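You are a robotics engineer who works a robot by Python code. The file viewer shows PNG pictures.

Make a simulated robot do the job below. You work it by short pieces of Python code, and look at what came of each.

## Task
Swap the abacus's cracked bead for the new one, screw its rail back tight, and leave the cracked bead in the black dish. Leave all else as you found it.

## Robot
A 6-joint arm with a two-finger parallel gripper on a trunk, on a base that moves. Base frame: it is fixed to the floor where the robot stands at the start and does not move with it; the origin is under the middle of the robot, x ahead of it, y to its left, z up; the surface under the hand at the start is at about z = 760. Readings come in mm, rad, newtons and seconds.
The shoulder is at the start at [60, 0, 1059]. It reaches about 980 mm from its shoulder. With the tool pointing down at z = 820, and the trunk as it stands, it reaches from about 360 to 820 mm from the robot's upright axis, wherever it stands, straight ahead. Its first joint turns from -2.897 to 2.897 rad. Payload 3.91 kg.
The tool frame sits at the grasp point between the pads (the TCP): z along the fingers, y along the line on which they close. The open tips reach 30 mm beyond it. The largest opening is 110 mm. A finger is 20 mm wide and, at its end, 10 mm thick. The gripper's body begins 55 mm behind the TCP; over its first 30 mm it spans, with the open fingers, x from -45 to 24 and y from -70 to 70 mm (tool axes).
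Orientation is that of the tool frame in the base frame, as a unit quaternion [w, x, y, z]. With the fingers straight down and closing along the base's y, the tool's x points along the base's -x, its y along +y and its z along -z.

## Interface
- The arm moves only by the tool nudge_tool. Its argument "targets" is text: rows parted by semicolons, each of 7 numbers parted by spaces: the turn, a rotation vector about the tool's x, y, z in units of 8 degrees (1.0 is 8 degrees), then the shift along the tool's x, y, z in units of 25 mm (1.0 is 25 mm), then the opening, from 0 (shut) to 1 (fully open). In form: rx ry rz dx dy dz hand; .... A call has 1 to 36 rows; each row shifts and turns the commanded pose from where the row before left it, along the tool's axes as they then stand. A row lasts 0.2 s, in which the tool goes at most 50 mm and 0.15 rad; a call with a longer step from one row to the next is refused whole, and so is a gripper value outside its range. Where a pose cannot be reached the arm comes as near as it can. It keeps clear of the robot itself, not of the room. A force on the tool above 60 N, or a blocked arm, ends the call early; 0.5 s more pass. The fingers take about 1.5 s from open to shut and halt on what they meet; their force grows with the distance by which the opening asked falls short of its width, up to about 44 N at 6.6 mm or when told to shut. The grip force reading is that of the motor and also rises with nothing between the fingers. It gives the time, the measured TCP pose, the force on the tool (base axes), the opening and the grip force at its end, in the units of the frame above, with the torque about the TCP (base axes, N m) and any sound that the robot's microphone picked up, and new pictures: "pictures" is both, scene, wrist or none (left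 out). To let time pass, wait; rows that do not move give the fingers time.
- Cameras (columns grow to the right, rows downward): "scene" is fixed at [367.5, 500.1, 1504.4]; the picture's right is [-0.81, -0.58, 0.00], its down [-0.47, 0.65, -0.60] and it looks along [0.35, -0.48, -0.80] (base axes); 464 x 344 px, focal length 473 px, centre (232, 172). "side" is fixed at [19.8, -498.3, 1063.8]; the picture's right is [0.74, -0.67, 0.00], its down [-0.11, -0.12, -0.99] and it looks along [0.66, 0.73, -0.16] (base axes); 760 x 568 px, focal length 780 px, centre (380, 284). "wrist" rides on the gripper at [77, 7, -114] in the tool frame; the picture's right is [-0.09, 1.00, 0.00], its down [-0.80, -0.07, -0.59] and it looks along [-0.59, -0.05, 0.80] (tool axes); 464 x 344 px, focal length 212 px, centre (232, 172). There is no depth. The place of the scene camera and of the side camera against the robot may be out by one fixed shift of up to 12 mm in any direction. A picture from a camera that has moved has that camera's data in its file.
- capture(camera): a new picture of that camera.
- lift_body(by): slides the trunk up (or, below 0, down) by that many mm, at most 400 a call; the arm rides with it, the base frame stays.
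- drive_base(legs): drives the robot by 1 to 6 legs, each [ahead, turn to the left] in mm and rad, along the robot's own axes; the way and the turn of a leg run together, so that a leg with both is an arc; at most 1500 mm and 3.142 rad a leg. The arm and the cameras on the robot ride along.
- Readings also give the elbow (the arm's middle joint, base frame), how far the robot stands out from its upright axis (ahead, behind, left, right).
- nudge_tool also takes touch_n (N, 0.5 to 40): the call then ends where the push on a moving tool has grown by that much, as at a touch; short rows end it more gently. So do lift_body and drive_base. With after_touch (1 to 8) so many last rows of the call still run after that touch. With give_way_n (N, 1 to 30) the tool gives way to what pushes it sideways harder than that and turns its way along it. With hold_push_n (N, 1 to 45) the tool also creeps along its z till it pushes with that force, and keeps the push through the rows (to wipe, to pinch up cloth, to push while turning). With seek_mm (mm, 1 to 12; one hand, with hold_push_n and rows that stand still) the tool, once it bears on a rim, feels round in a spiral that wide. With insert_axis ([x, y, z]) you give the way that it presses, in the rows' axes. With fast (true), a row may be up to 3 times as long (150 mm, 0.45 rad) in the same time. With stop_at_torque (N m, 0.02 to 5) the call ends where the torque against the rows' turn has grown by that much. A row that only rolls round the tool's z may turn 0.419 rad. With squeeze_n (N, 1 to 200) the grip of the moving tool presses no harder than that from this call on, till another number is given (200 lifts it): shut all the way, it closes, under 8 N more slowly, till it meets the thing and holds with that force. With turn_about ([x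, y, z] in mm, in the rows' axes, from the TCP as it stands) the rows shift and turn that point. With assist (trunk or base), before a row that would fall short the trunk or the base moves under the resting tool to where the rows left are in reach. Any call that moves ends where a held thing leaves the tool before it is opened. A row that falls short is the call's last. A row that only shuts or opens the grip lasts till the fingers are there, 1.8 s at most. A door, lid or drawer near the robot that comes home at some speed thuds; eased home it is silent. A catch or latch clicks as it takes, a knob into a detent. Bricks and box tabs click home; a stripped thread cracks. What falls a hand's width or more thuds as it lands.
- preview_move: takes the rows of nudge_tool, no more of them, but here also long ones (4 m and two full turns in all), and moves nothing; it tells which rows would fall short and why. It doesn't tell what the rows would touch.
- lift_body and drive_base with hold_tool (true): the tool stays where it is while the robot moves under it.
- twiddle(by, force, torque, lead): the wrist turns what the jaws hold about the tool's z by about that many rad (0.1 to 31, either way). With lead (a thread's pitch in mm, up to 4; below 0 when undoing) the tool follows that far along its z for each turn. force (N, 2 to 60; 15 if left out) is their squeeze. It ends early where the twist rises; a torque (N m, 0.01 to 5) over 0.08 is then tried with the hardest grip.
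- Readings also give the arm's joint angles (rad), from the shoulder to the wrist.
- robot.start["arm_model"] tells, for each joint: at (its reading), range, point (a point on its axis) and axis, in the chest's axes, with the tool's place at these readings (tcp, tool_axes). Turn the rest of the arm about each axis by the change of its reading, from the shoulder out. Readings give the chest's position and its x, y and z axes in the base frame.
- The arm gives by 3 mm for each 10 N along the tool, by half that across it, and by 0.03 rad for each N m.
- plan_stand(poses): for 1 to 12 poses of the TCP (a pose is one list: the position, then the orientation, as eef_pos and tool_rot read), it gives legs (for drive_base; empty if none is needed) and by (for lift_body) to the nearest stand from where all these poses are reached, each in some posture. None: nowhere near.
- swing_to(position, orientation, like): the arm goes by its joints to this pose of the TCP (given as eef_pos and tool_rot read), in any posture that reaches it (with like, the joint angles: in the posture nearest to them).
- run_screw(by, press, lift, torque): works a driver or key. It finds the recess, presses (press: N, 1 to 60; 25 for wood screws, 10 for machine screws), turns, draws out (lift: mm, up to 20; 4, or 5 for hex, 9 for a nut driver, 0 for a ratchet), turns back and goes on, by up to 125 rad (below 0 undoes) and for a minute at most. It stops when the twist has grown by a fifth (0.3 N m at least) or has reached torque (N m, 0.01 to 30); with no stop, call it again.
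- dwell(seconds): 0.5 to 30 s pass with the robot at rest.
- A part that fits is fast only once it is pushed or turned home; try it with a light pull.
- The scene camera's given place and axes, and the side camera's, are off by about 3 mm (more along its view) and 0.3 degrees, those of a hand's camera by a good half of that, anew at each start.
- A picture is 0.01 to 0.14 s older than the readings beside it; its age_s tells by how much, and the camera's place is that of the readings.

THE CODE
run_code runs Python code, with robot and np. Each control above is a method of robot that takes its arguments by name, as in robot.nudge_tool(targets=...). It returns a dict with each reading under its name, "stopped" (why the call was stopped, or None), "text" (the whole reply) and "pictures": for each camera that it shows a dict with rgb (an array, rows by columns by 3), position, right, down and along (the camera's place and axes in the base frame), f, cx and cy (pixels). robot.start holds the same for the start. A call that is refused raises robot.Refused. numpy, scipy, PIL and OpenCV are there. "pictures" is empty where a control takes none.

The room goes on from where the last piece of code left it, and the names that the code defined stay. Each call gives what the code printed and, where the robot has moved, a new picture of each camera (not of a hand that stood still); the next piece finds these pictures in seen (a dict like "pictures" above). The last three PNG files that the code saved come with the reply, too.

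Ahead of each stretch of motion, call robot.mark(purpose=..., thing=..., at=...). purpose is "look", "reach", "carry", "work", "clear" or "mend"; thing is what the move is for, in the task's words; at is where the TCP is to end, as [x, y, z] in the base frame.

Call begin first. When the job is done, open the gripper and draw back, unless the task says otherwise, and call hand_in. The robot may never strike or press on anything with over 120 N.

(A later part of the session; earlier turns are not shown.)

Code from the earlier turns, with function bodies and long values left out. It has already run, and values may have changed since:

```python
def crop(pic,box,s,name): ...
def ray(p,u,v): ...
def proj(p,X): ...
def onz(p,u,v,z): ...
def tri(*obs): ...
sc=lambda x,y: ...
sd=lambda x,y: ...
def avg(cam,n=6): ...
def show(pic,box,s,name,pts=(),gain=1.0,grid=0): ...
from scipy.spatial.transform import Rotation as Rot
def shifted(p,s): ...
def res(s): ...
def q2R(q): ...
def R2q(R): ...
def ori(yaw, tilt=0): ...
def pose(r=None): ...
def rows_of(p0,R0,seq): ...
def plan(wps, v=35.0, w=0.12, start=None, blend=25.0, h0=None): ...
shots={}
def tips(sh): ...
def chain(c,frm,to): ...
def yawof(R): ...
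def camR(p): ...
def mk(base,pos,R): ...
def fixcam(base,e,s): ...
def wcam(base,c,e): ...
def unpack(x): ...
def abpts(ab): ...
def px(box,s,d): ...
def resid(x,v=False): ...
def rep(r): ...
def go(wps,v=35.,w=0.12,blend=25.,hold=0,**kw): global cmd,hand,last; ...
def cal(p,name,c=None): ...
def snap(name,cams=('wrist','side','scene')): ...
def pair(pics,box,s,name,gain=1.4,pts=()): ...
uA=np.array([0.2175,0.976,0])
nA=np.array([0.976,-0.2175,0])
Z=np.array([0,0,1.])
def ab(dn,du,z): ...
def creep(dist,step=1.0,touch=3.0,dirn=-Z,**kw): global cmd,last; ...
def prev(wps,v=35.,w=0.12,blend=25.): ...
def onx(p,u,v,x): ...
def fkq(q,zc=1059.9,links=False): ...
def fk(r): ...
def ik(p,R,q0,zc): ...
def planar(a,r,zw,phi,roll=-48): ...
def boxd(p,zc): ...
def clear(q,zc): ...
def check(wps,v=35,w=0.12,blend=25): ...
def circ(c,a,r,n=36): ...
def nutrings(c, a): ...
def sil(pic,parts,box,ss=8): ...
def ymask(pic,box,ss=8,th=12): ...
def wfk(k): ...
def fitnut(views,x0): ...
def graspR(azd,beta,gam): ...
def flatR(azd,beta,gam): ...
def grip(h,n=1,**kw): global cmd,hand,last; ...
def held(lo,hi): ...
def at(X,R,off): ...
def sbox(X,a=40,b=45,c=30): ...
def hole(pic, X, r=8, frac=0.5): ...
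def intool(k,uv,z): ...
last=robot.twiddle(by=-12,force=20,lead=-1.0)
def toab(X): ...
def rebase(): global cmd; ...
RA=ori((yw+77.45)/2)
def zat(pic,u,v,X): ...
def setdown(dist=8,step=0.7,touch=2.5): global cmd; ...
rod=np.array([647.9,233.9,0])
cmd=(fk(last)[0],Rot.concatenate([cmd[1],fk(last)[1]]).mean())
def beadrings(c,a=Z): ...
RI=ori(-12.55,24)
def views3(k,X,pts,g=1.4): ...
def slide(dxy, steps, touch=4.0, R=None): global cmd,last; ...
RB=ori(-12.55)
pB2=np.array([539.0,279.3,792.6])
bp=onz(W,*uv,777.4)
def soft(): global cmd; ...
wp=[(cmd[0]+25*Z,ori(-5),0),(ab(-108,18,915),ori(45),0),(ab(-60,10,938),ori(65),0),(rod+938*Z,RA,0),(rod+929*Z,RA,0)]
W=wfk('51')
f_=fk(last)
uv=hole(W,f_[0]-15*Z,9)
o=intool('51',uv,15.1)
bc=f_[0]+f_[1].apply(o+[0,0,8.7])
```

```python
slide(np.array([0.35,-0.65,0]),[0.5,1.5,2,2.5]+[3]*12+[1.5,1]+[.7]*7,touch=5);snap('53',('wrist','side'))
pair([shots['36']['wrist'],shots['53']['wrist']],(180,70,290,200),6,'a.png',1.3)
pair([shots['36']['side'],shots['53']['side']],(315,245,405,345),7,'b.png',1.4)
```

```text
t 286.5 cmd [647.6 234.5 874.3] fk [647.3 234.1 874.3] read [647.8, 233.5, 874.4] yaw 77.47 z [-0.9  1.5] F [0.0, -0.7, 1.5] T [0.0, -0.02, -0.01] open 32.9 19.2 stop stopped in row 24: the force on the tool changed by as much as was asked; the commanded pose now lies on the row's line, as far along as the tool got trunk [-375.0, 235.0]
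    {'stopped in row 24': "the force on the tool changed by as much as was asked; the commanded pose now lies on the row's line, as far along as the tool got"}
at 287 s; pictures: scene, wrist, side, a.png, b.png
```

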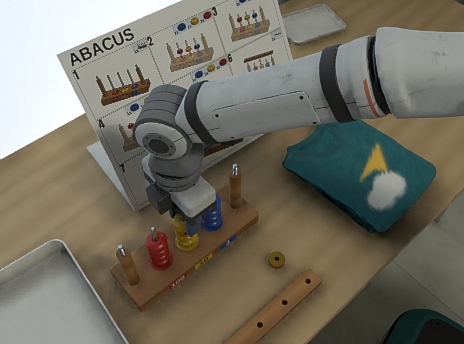

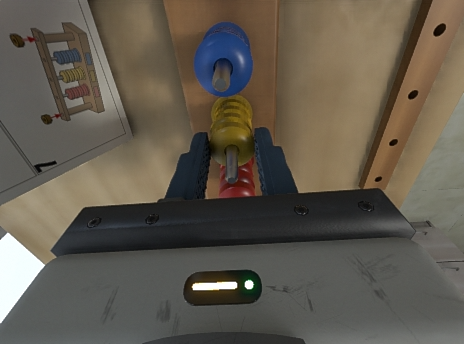

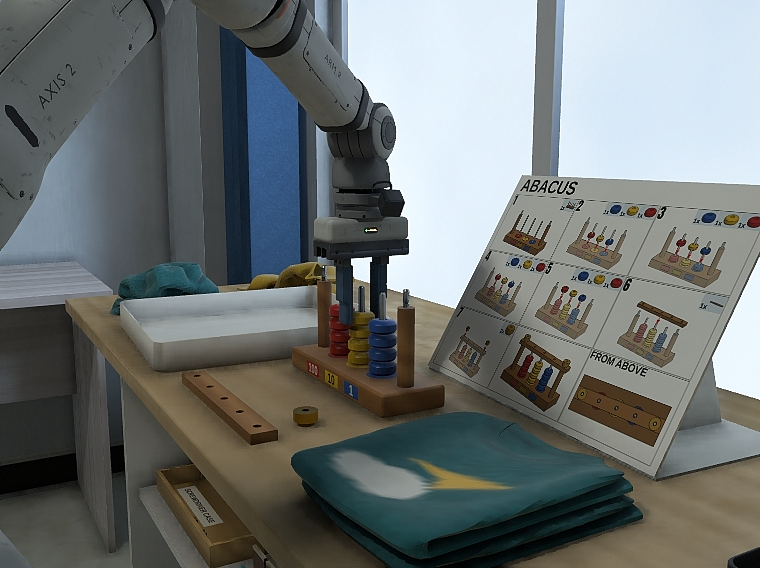

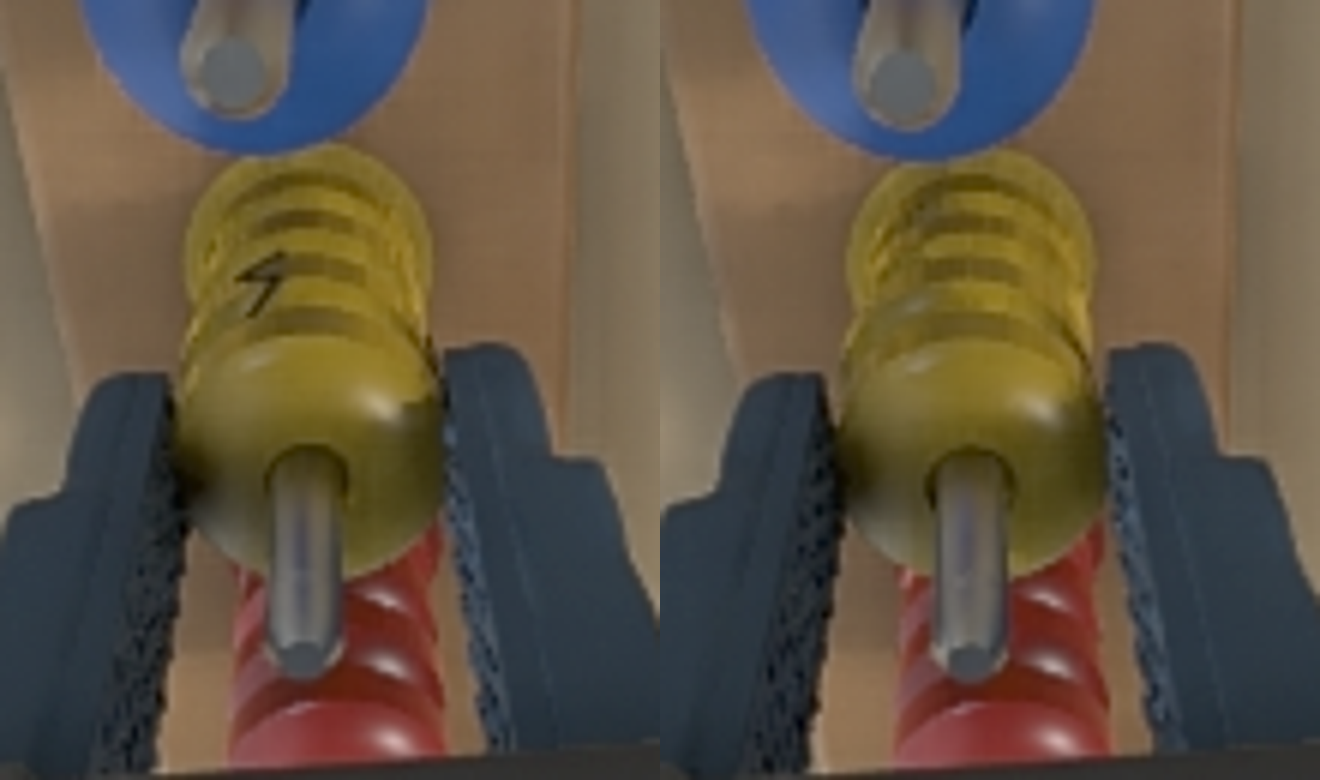

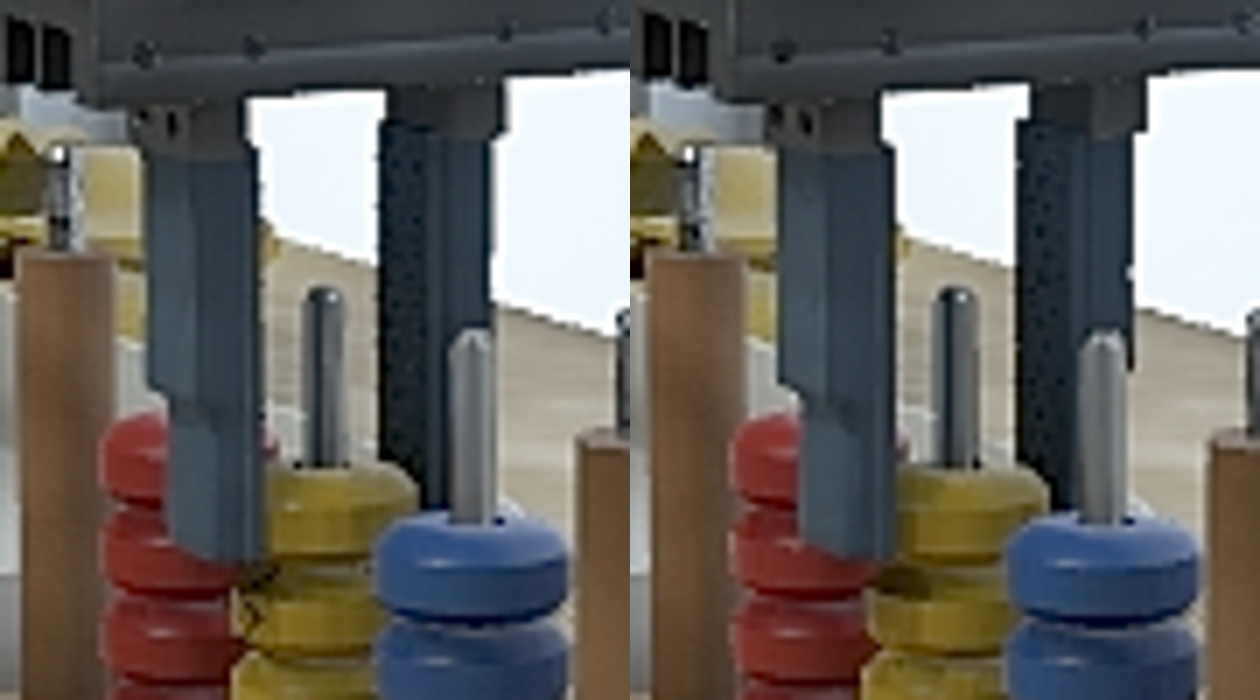

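```python
robot.mark(purpose='clear',thing='top yellow bead',at=list(rod+936*Z))
grip(45)
pR=np.array([471.5,274.8,793.2])
robot.mark(purpose='reach',thing='rail',at=list(pR))
go([(cmd[0]*[1,1,0]+940*Z,RA,45),(ab(-70,0,934),RA,45),(pR+70*Z,RA,45),(pR+18*Z,RA,45)],v=30,blend=14);snap('54')
W=wfk('54');Hs=[onz(W,*hole(W,pR*[1,1,0]+772*Z+k*54*uA,11 if k<0 else 8),772) for k in(-1,0,1)];print(Hs)
d=Hs[2]-Hs[0];print(np.degrees(np.arctan2(d[1],d[0])),np.linalg.norm(d))
show(W,(150,20,320,200),5,'a.png',Hs,1.3)
```

```text
t 287.3 cmd [647.6 234.5 874.3] fk [647.8 234.3 873.7] read [648.0, 233.5, 874.0] yaw 77.47 z [-0.9  1.5] F [0.8, 0.4, 0.1] T [0.02, 0.01, 0.0] open 45.0 0.1 stop None trunk [-375.0, 235.0]
    {'mean force': [-0.14, -0.14, 0.47]}
t 290.3 cmd [471.5 274.8 811.2] fk [472.7 273.9 810.3] read [473.0, 273.8, 810.9] yaw 77.38 z [-0.9  0.8] F [-0.2, 0.1, 0.0] T [0.01, 0.0, 0.0] open 45.0 0.0 stop None trunk [-375.0, 235.0]
[array([459.451, 222.227, 772.   ]), array([471.295, 274.882, 772.   ]), array([482.848, 327.468, 772.   ])]
77.46600215404995 107.81076175603033
at 290 s; pictures: scene, wrist, side, a.png
```

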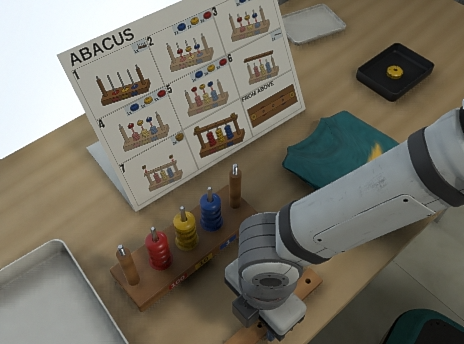

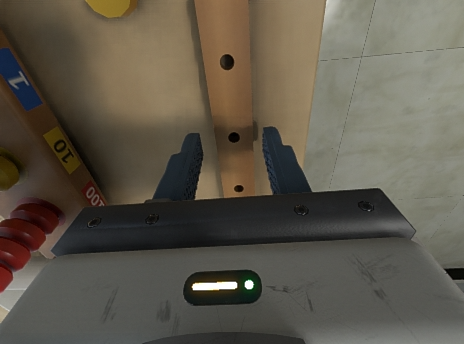

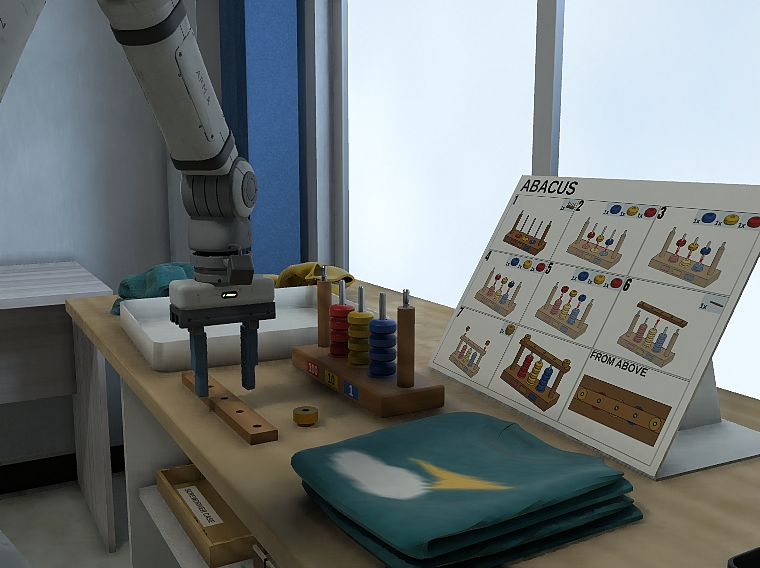

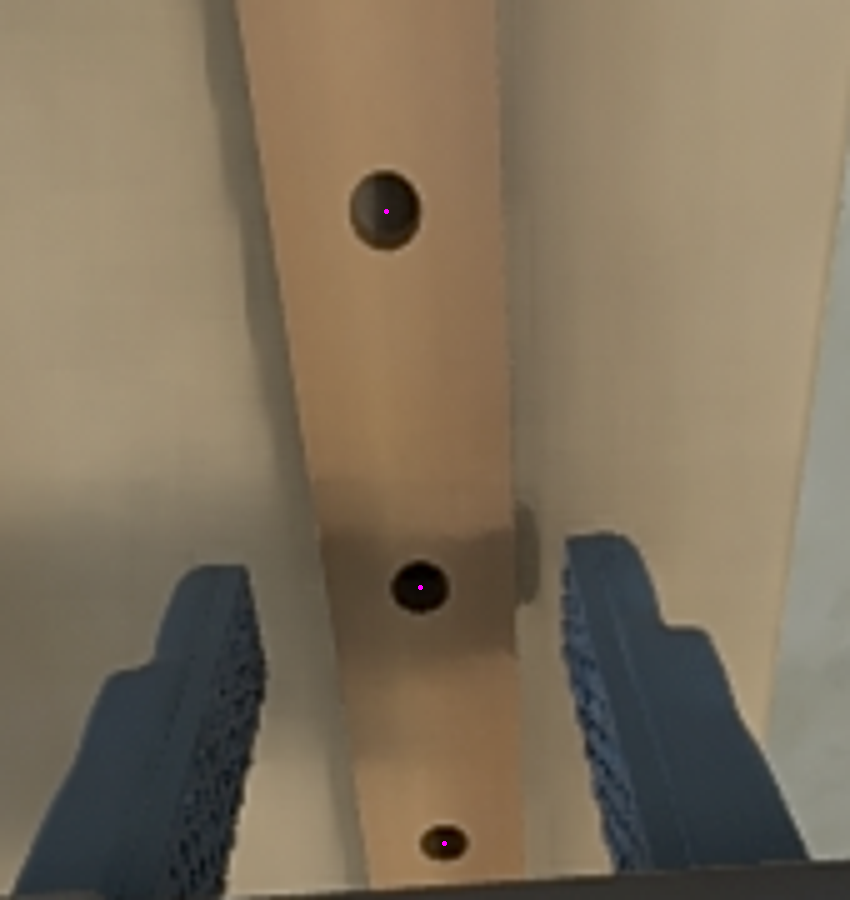

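```python
go([(cmd[0]+[-1.4,1.0,-17.3],RA,45)],v=10);grip(0,3);held(28,31);snap('55',('wrist',));soft()
robot.mark(purpose='carry',thing='rail back onto the posts',at=list(rod+916*Z))
wp=[(cmd[0]+50*Z,RA,0),(ab(-85,0,945),RA,0),(rod+952*Z,RA,0),(rod+941*Z,RA,0)]
go(wp,v=26,blend=12);held(28,31);snap('56')
W=wfk('56');f_=fk(last)
uvs=[hole(W,f_[0]-21*Z+k*54*uA,11 if k<0 else 8) for k in(-1,0)];Ht=[intool('56',uv,21.2) for uv in uvs];print(uvs,Ht,[f_[0]+f_[1].apply(h) for h in Ht])
pair([shots['33']['wrist'],shots['56']['wrist']],(150,0,320,200),4.5,'a.png',1.3)
show(shots['56']['side'],(295,235,435,325),10,'b.png',[],1.4)
pair([shots['33']['scene'],shots['56']['scene']],(90,135,270,310),4.5,'c.png',1.3)
```

```text
t 291.5 cmd [470.1 275.8 793.9] fk [470.2 275.8 793.9] read [470.2, 275.7, 793.5] yaw 77.44 z [-0.9  0.8] F [0.3, -0.9, -0.1] T [0.02, 0.0, 0.0] open 45.0 0.1 stop None trunk [-375.0, 235.0]
t 293.0 cmd [470.1 275.8 793.9] fk [470.8 276.2 793.4] read [470.7, 275.8, 793.1] yaw 77.55 z [-0.9  0.8] F [0.8, 0.2, 1.4] T [-0.12, 0.05, 0.0] open 29.6 20.0 stop None trunk [-375.0, 235.0]
    {'mean force': [0.17, -0.17, 0.42]}
t 296.2 cmd [647.9 233.9 941. ] fk [648.9 233.4 941.2] read [648.5, 232.4, 941.7] yaw 77.37 z [-0.  2.] F [0.6, 0.3, -0.9] T [-0.01, -0.03, -0.01] open 29.6 20.1 stop None trunk [-375.0, 235.0]
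[array([223.715,  65.992]), array([231.891, 147.923])] [array([54.328,  0.017, 21.2  ]), array([ 0.027, -0.082, 21.2  ])] [array([637.006, 180.418, 919.849]), array([648.974, 233.383, 919.952])]
at 296 s; pictures: scene, wrist, side, a.png, b.png, c.png
```

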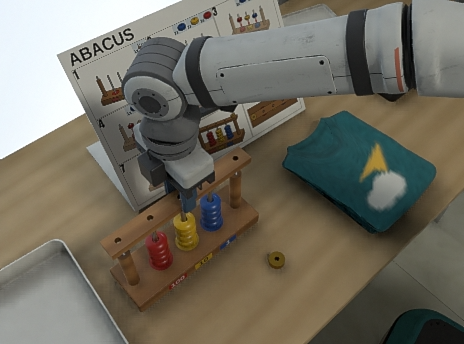

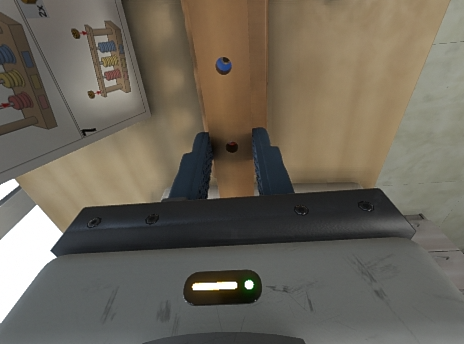

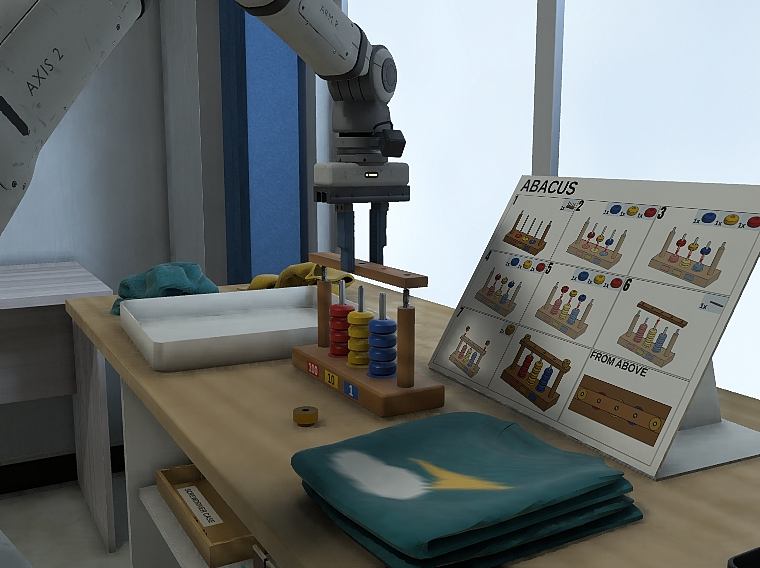

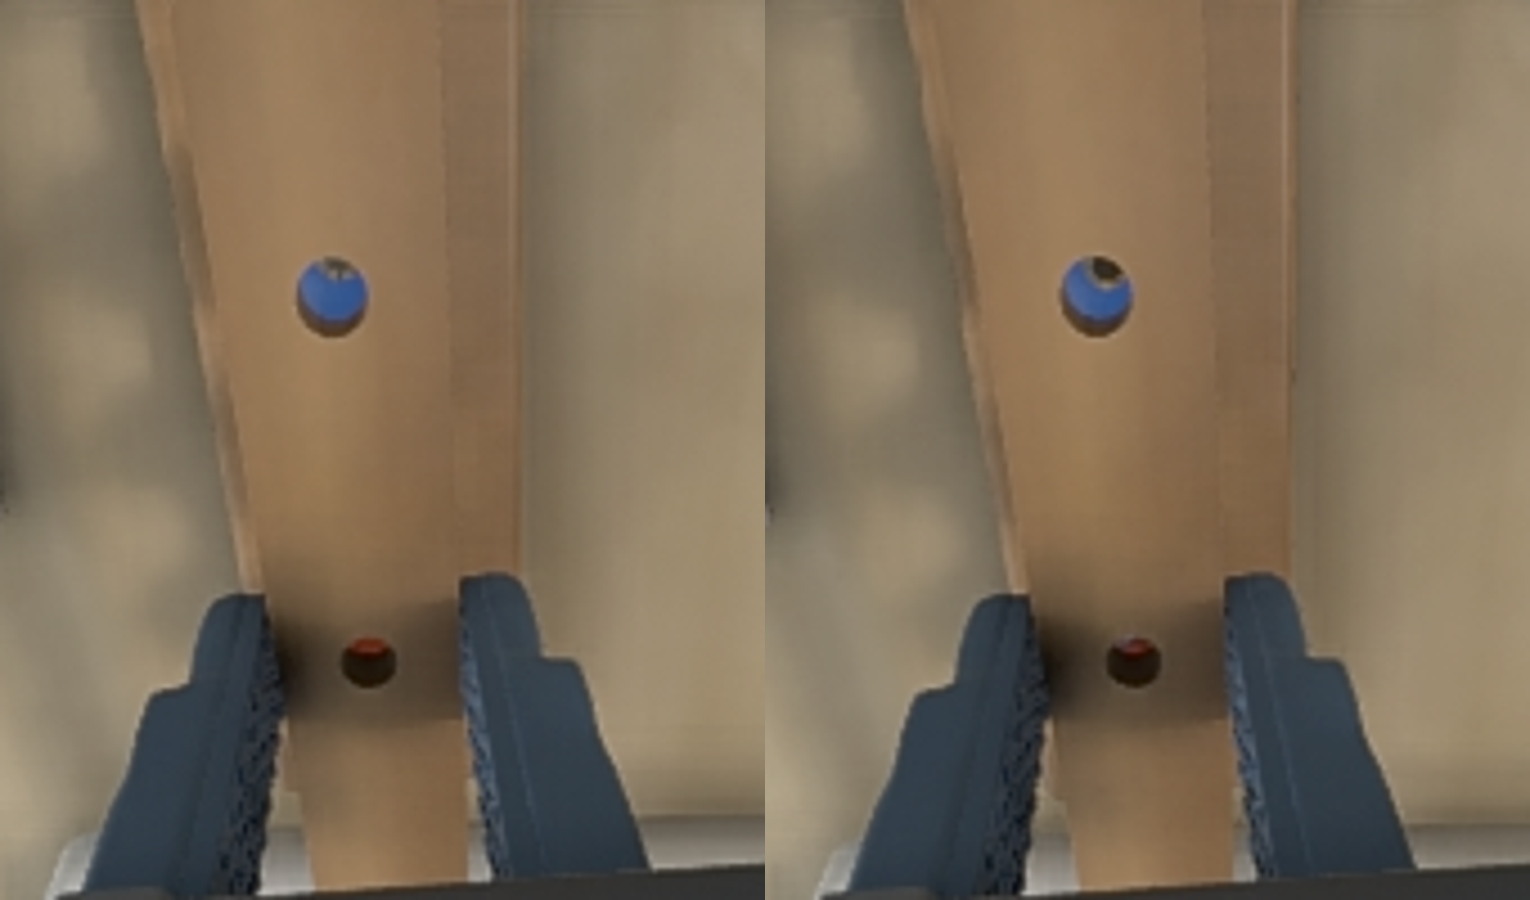

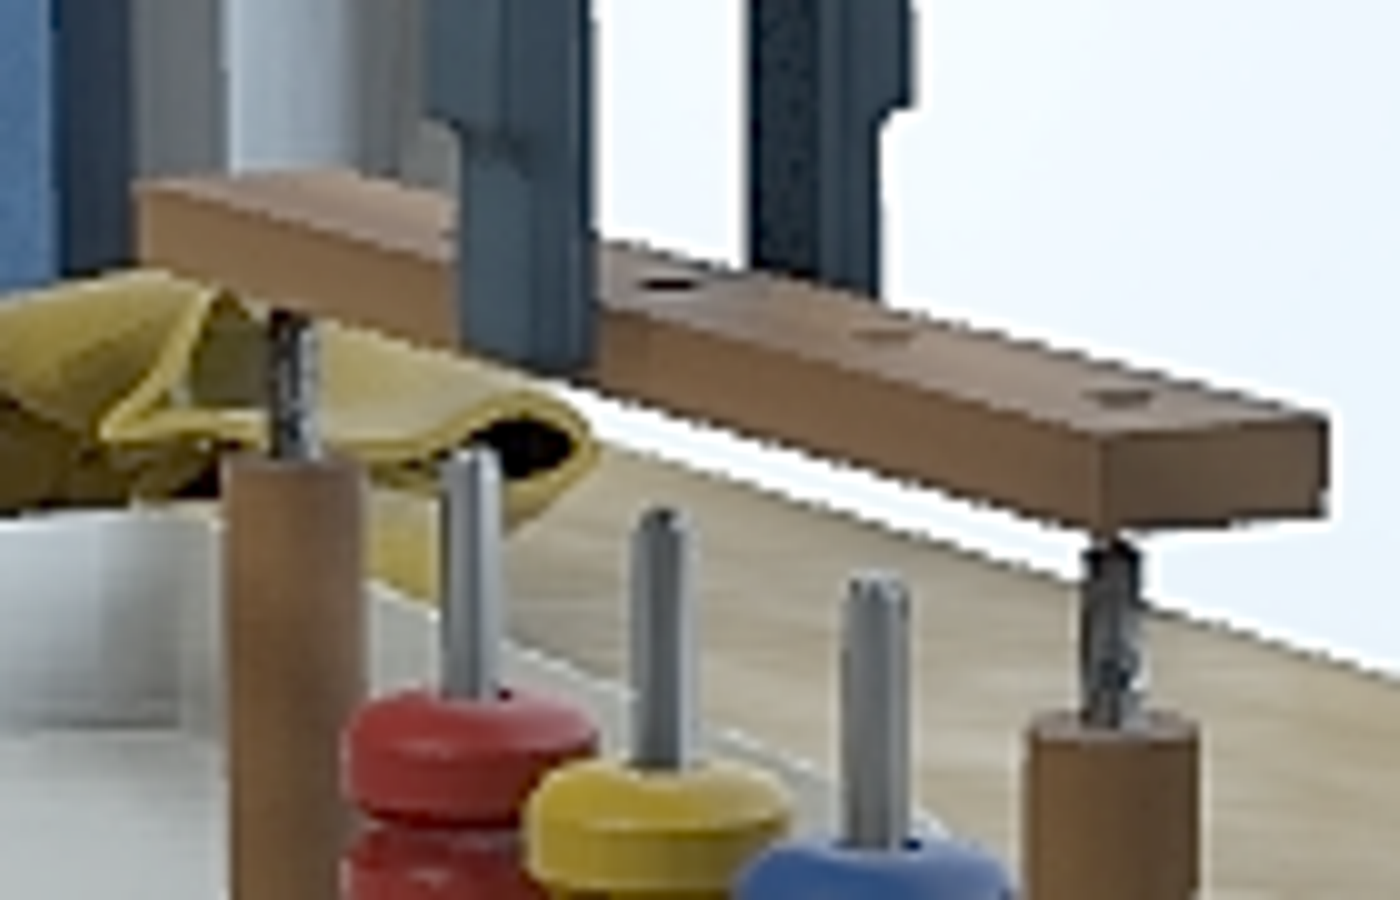

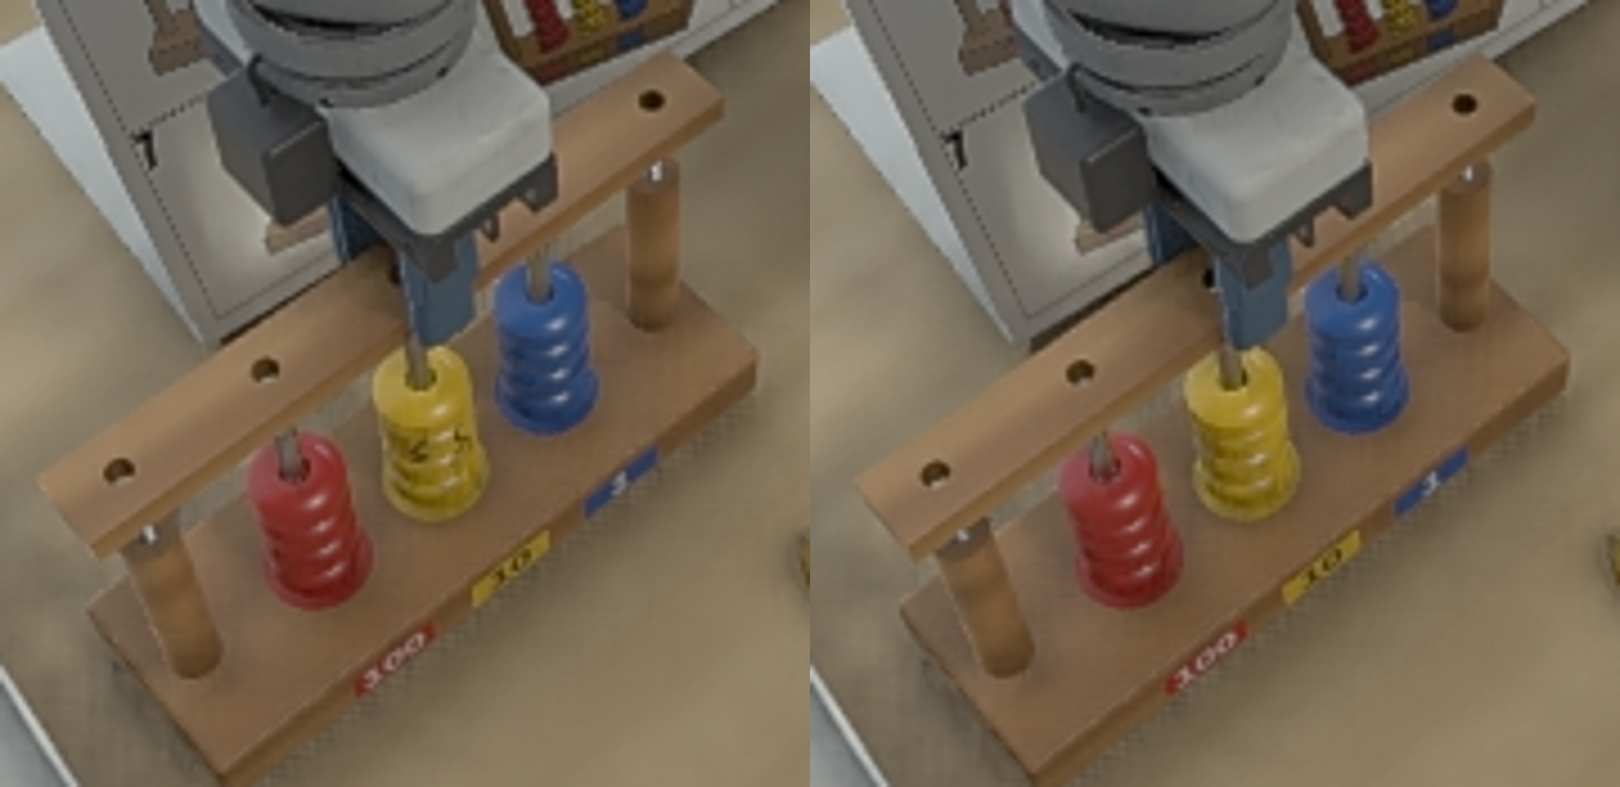

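```python
slide(-0.7*nA+0.3*uA,[1,1.5,1,1,.8,.8,1,1.5,2,2,1.5,1,1,1,1.5,1.5,1.5,1]+[.7]*8,touch=6);snap('57')
pair([shots['32']['wrist'],shots['57']['wrist']],(150,0,320,200),4.5,'a.png',1.3)
pair([shots['32']['side'],shots['57']['side']],(295,235,435,325),6.5,'b.png',1.4)
```

```text
t 302.4 cmd [647.3 234.3 915.5] fk [647.5 233.8 915.5] read [646.7, 232.9, 915.6] yaw 77.53 z [-0.3 -0.2] F [0.1, -0.2, 0.8] T [0.01, -0.04, 0.01] open 29.6 20.0 stop stopped in row 26: the force on the tool changed by as much as was asked; the commanded pose now lies on the row's line, as far along as the tool got trunk [-375.0, 235.0]
    {'stopped in row 26': "the force on the tool changed by as much as was asked; the commanded pose now lies on the row's line, as far along as the tool got"}
at 302 s; pictures: scene, wrist, side, a.png, b.png
```

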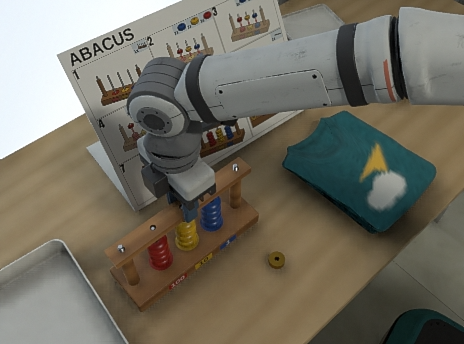

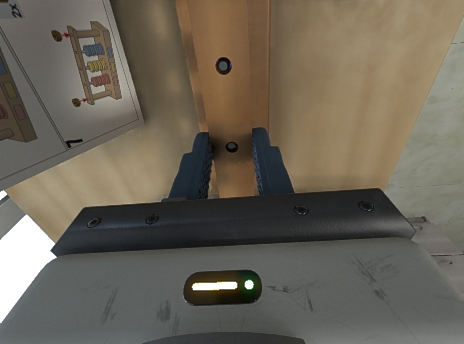

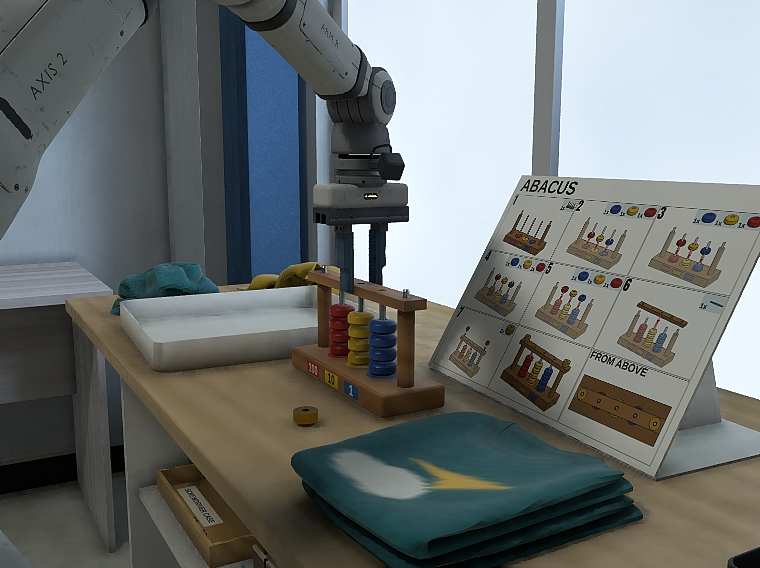

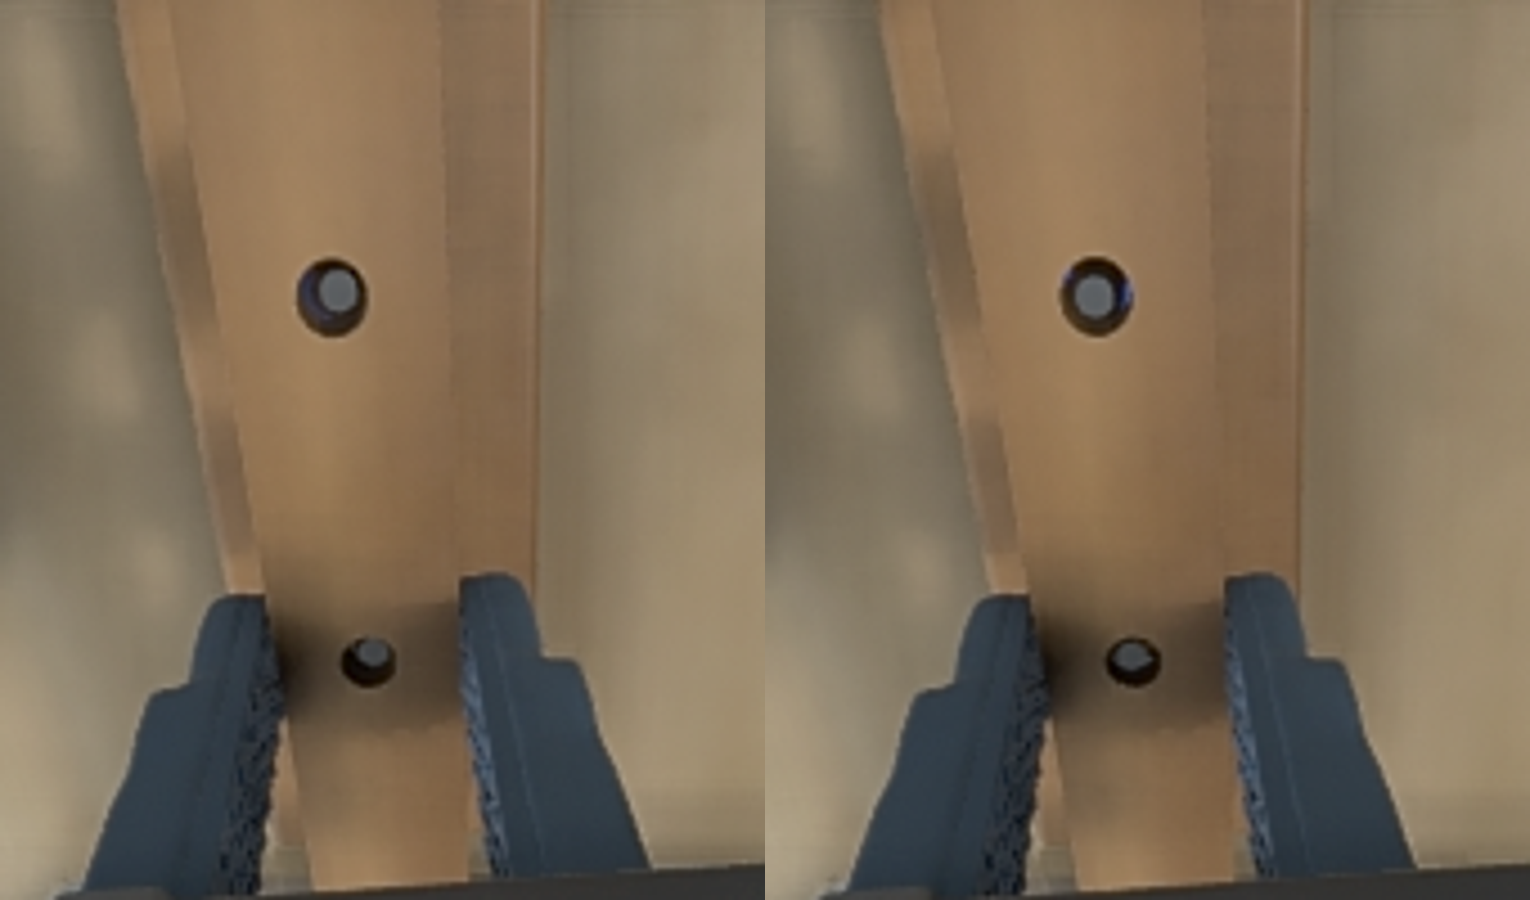

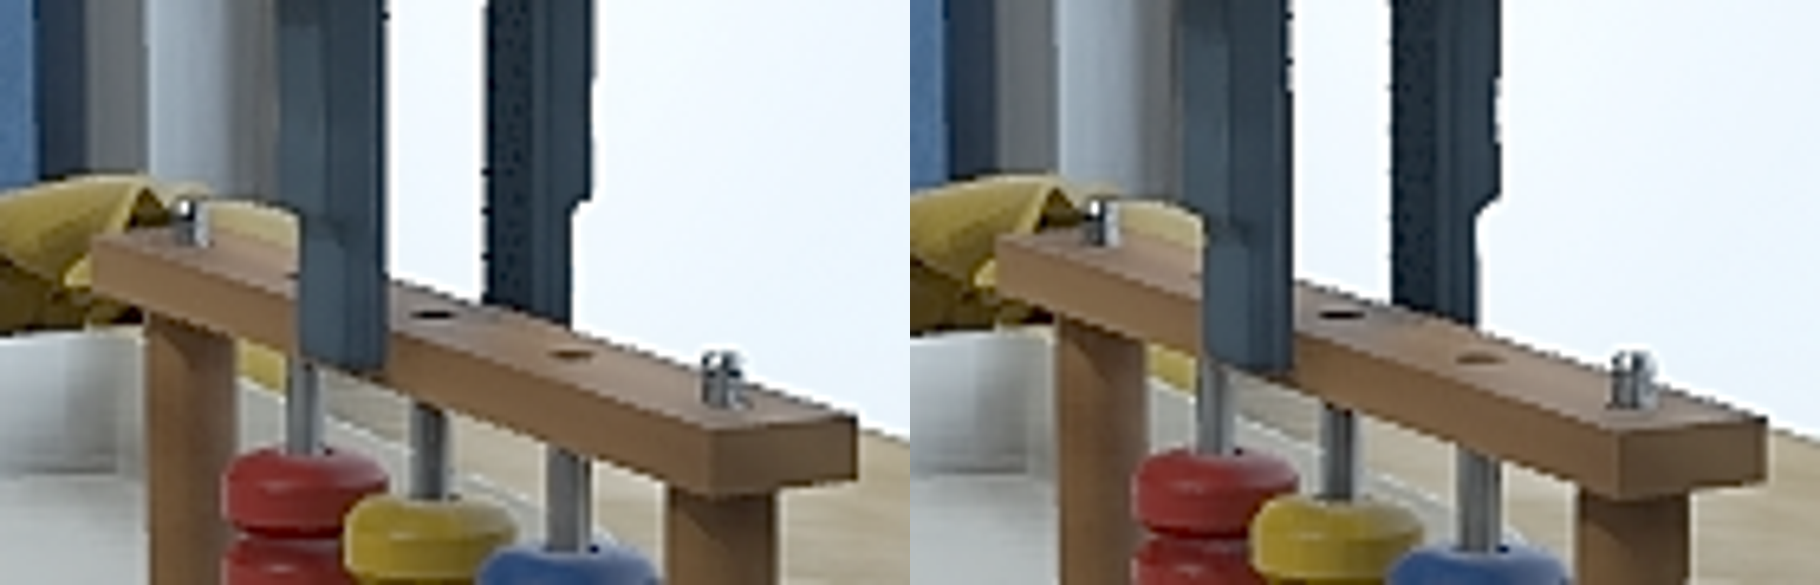

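```python
robot.mark(purpose='clear',thing='rail',at=list(cmd[0]+28*Z))
grip(43)
Cc=shots['57']['scene'];nRp=onz(Cc,*hole(Cc,[509,168,776],5),776);print(nRp)
pN=nRp*[1,1,0]+793*Z
robot.mark(purpose='reach',thing='right thumb nut',at=list(pN))
go([(cmd[0]+26*Z,RA,43),(ab(-65,-35,938),RA,43),(pN+95*Z,RA,43),(pN+22*Z,RA,43)],v=28,blend=12);snap('58')
W=wfk('58');uv=hole(W,nRp,8);X=onz(W,*uv,776);print(uv,X,onz(shots['58']['wrist'],*uv,776))
show(W,(170,70,300,200),6,'a.png',[X],1.3)
show(shots['58']['side'],(250,235,450,440),5,'b.png',[],1.3)
```

```text
t 303.3 cmd [647.3 234.3 915.5] fk [647.5 233.8 915.5] read [646.9, 233.0, 915.3] yaw 77.53 z [-0.3 -0.2] F [-1.2, -0.2, 0.5] T [-0.01, 0.02, 0.02] open 43.7 0.1 stop None trunk [-375.0, 235.0]
    {'mean force': [-0.17, -0.21, 0.59]}
[509.465 167.517 776.   ]
t 306.2 cmd [509.5 167.5 815. ] fk [508.9 166.  814. ] read [507.7, 165.8, 813.9] yaw 77.38 z [0.2 1.4] F [-1.0, -0.3, -0.4] T [-0.03, 0.02, -0.01] open 43.7 0.0 stop None trunk [-375.0, 235.0]
[231.247 140.124] [510.234 168.242 776.   ] [510.992 170.278 776.   ]
at 306 s; pictures: scene, wrist, side, a.png, b.png
```

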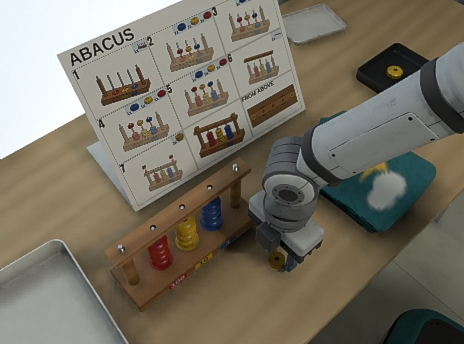

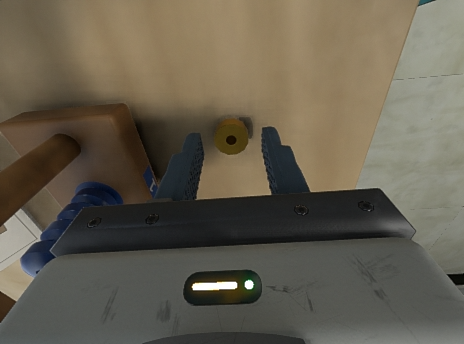

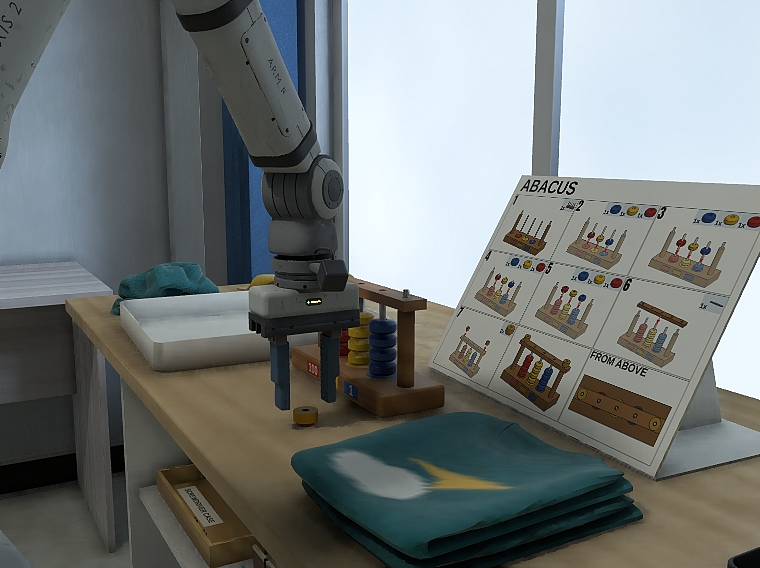

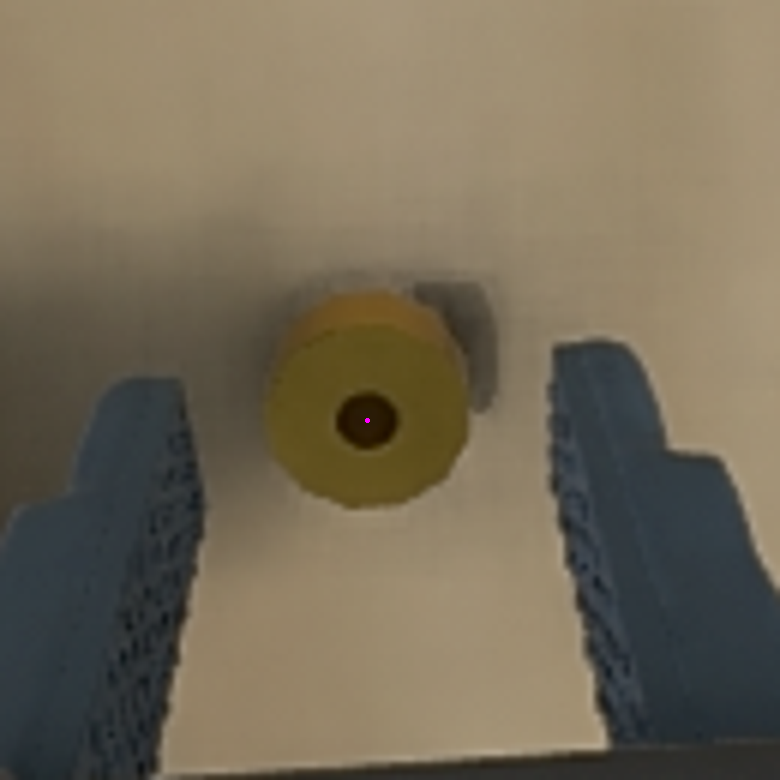

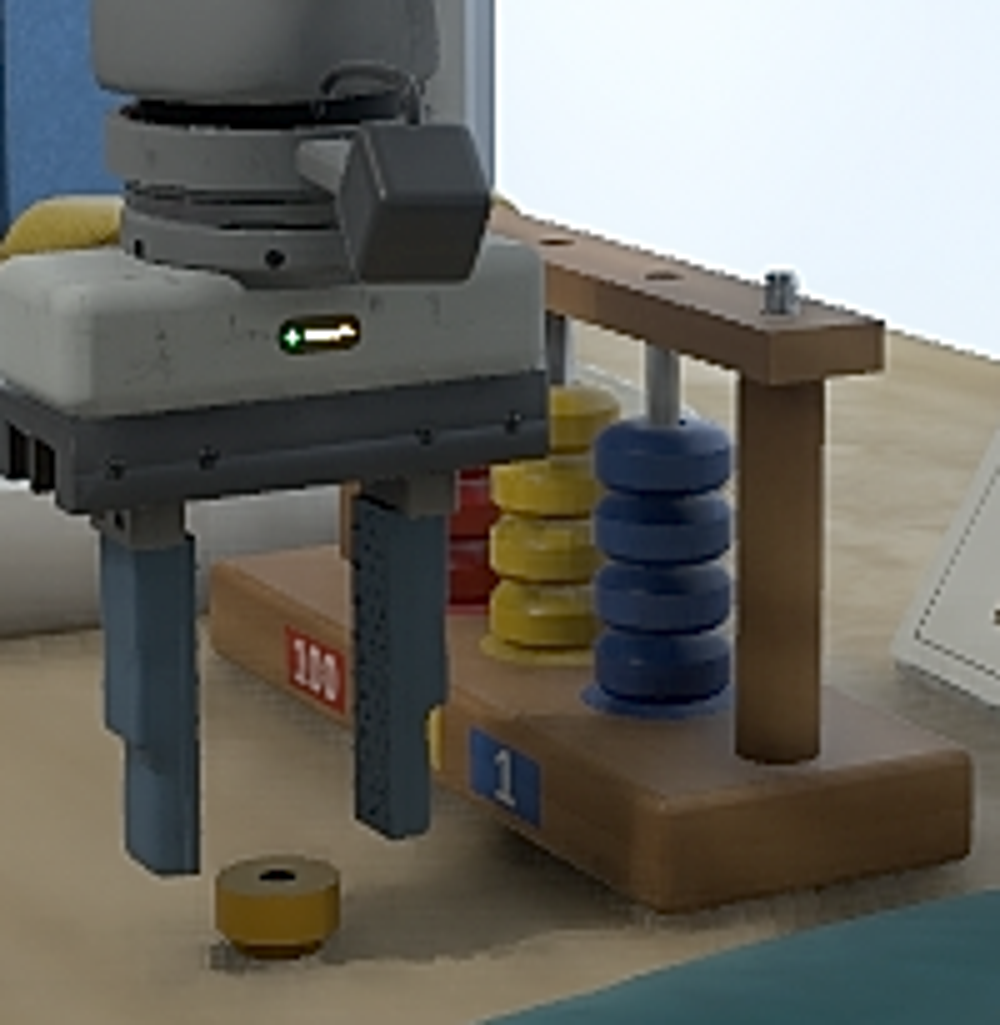

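```python
go([(cmd[0]+[1.35,2.4,-21.2],RA,43)],v=11);grip(0,3);held(25,28);snap('59',('wrist',));soft()
uv=hole(wfk('59'),fk(last)[0]-17*Z,9);print(uv,intool('59',uv,17))
sR=rod-108*uA
robot.mark(purpose='carry',thing='right thumb nut onto its stud',at=list(sR+932*Z))
go([(cmd[0]+8*Z,RA,0)],v=5);held(25,28)
wp=[(ab(-112,-98,900),RA,0),(ab(-55,-104,955),RA,0),(sR+956*Z,RA,0)]
go(wp,v=20,blend=14);held(25,28);snap('60')
W=wfk('60');f_=fk(last);uv=hole(W,f_[0]-17*Z,9);o=intool('60',uv,17);nc=f_[0]+f_[1].apply(o);print(uv,o,nc,sR)
views3('60',sR+912*Z,np.vstack([circ(sR+903*Z,Z,4,12),[nc,sR+903*Z,sR+894.8*Z+54*uA]]))
```

```text
t 307.4 cmd [510.8 169.9 793.8] fk [511.1 170.4 793.6] read [510.5, 170.3, 792.6] yaw 77.38 z [1.2 1.7] F [0.2, -0.7, 0.0] T [0.0, -0.03, 0.01] open 43.7 0.1 stop None trunk [-375.0, 235.0]
t 309.0 cmd [510.8 169.9 793.8] fk [510.5 169.3 793.1] read [510.2, 169.9, 792.9] yaw 77.53 z [-0.3 -0.1] F [0.4, 0.0, 0.8] T [-0.03, 0.01, 0.01] open 26.7 20.8 stop None trunk [-375.0, 235.0]
    {'mean force': [-0.04, 0.14, -0.07]}
[231.623 147.358] [ 2.92 -0.01 17.  ]
t 310.1 cmd [510.6 169.6 801.5] fk [510.5 169.6 800.8] read [510.2, 170.9, 802.3] yaw 77.44 z [-1.6  0.6] F [0.2, 0.2, -1.1] T [0.03, -0.01, 0.03] open 26.7 21.0 stop None trunk [-375.0, 235.0]
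t 313.3 cmd [624.4 128.5 956. ] fk [624.3 127.8 956.8] read [624.5, 128.0, 958.0] yaw 77.36 z [-1.3 -0.3] F [-0.2, 0.3, -0.1] T [0.02, 0.01, 0.0] open 26.7 21.3 stop None trunk [-375.0, 235.0]
[228.353 147.123] [ 3.31  -2.282 17.   ] [625.766 124.114 939.831] [624.41  128.492   0.   ]
at 313 s; pictures: scene, wrist, side, a.png, b.png, c.png
```

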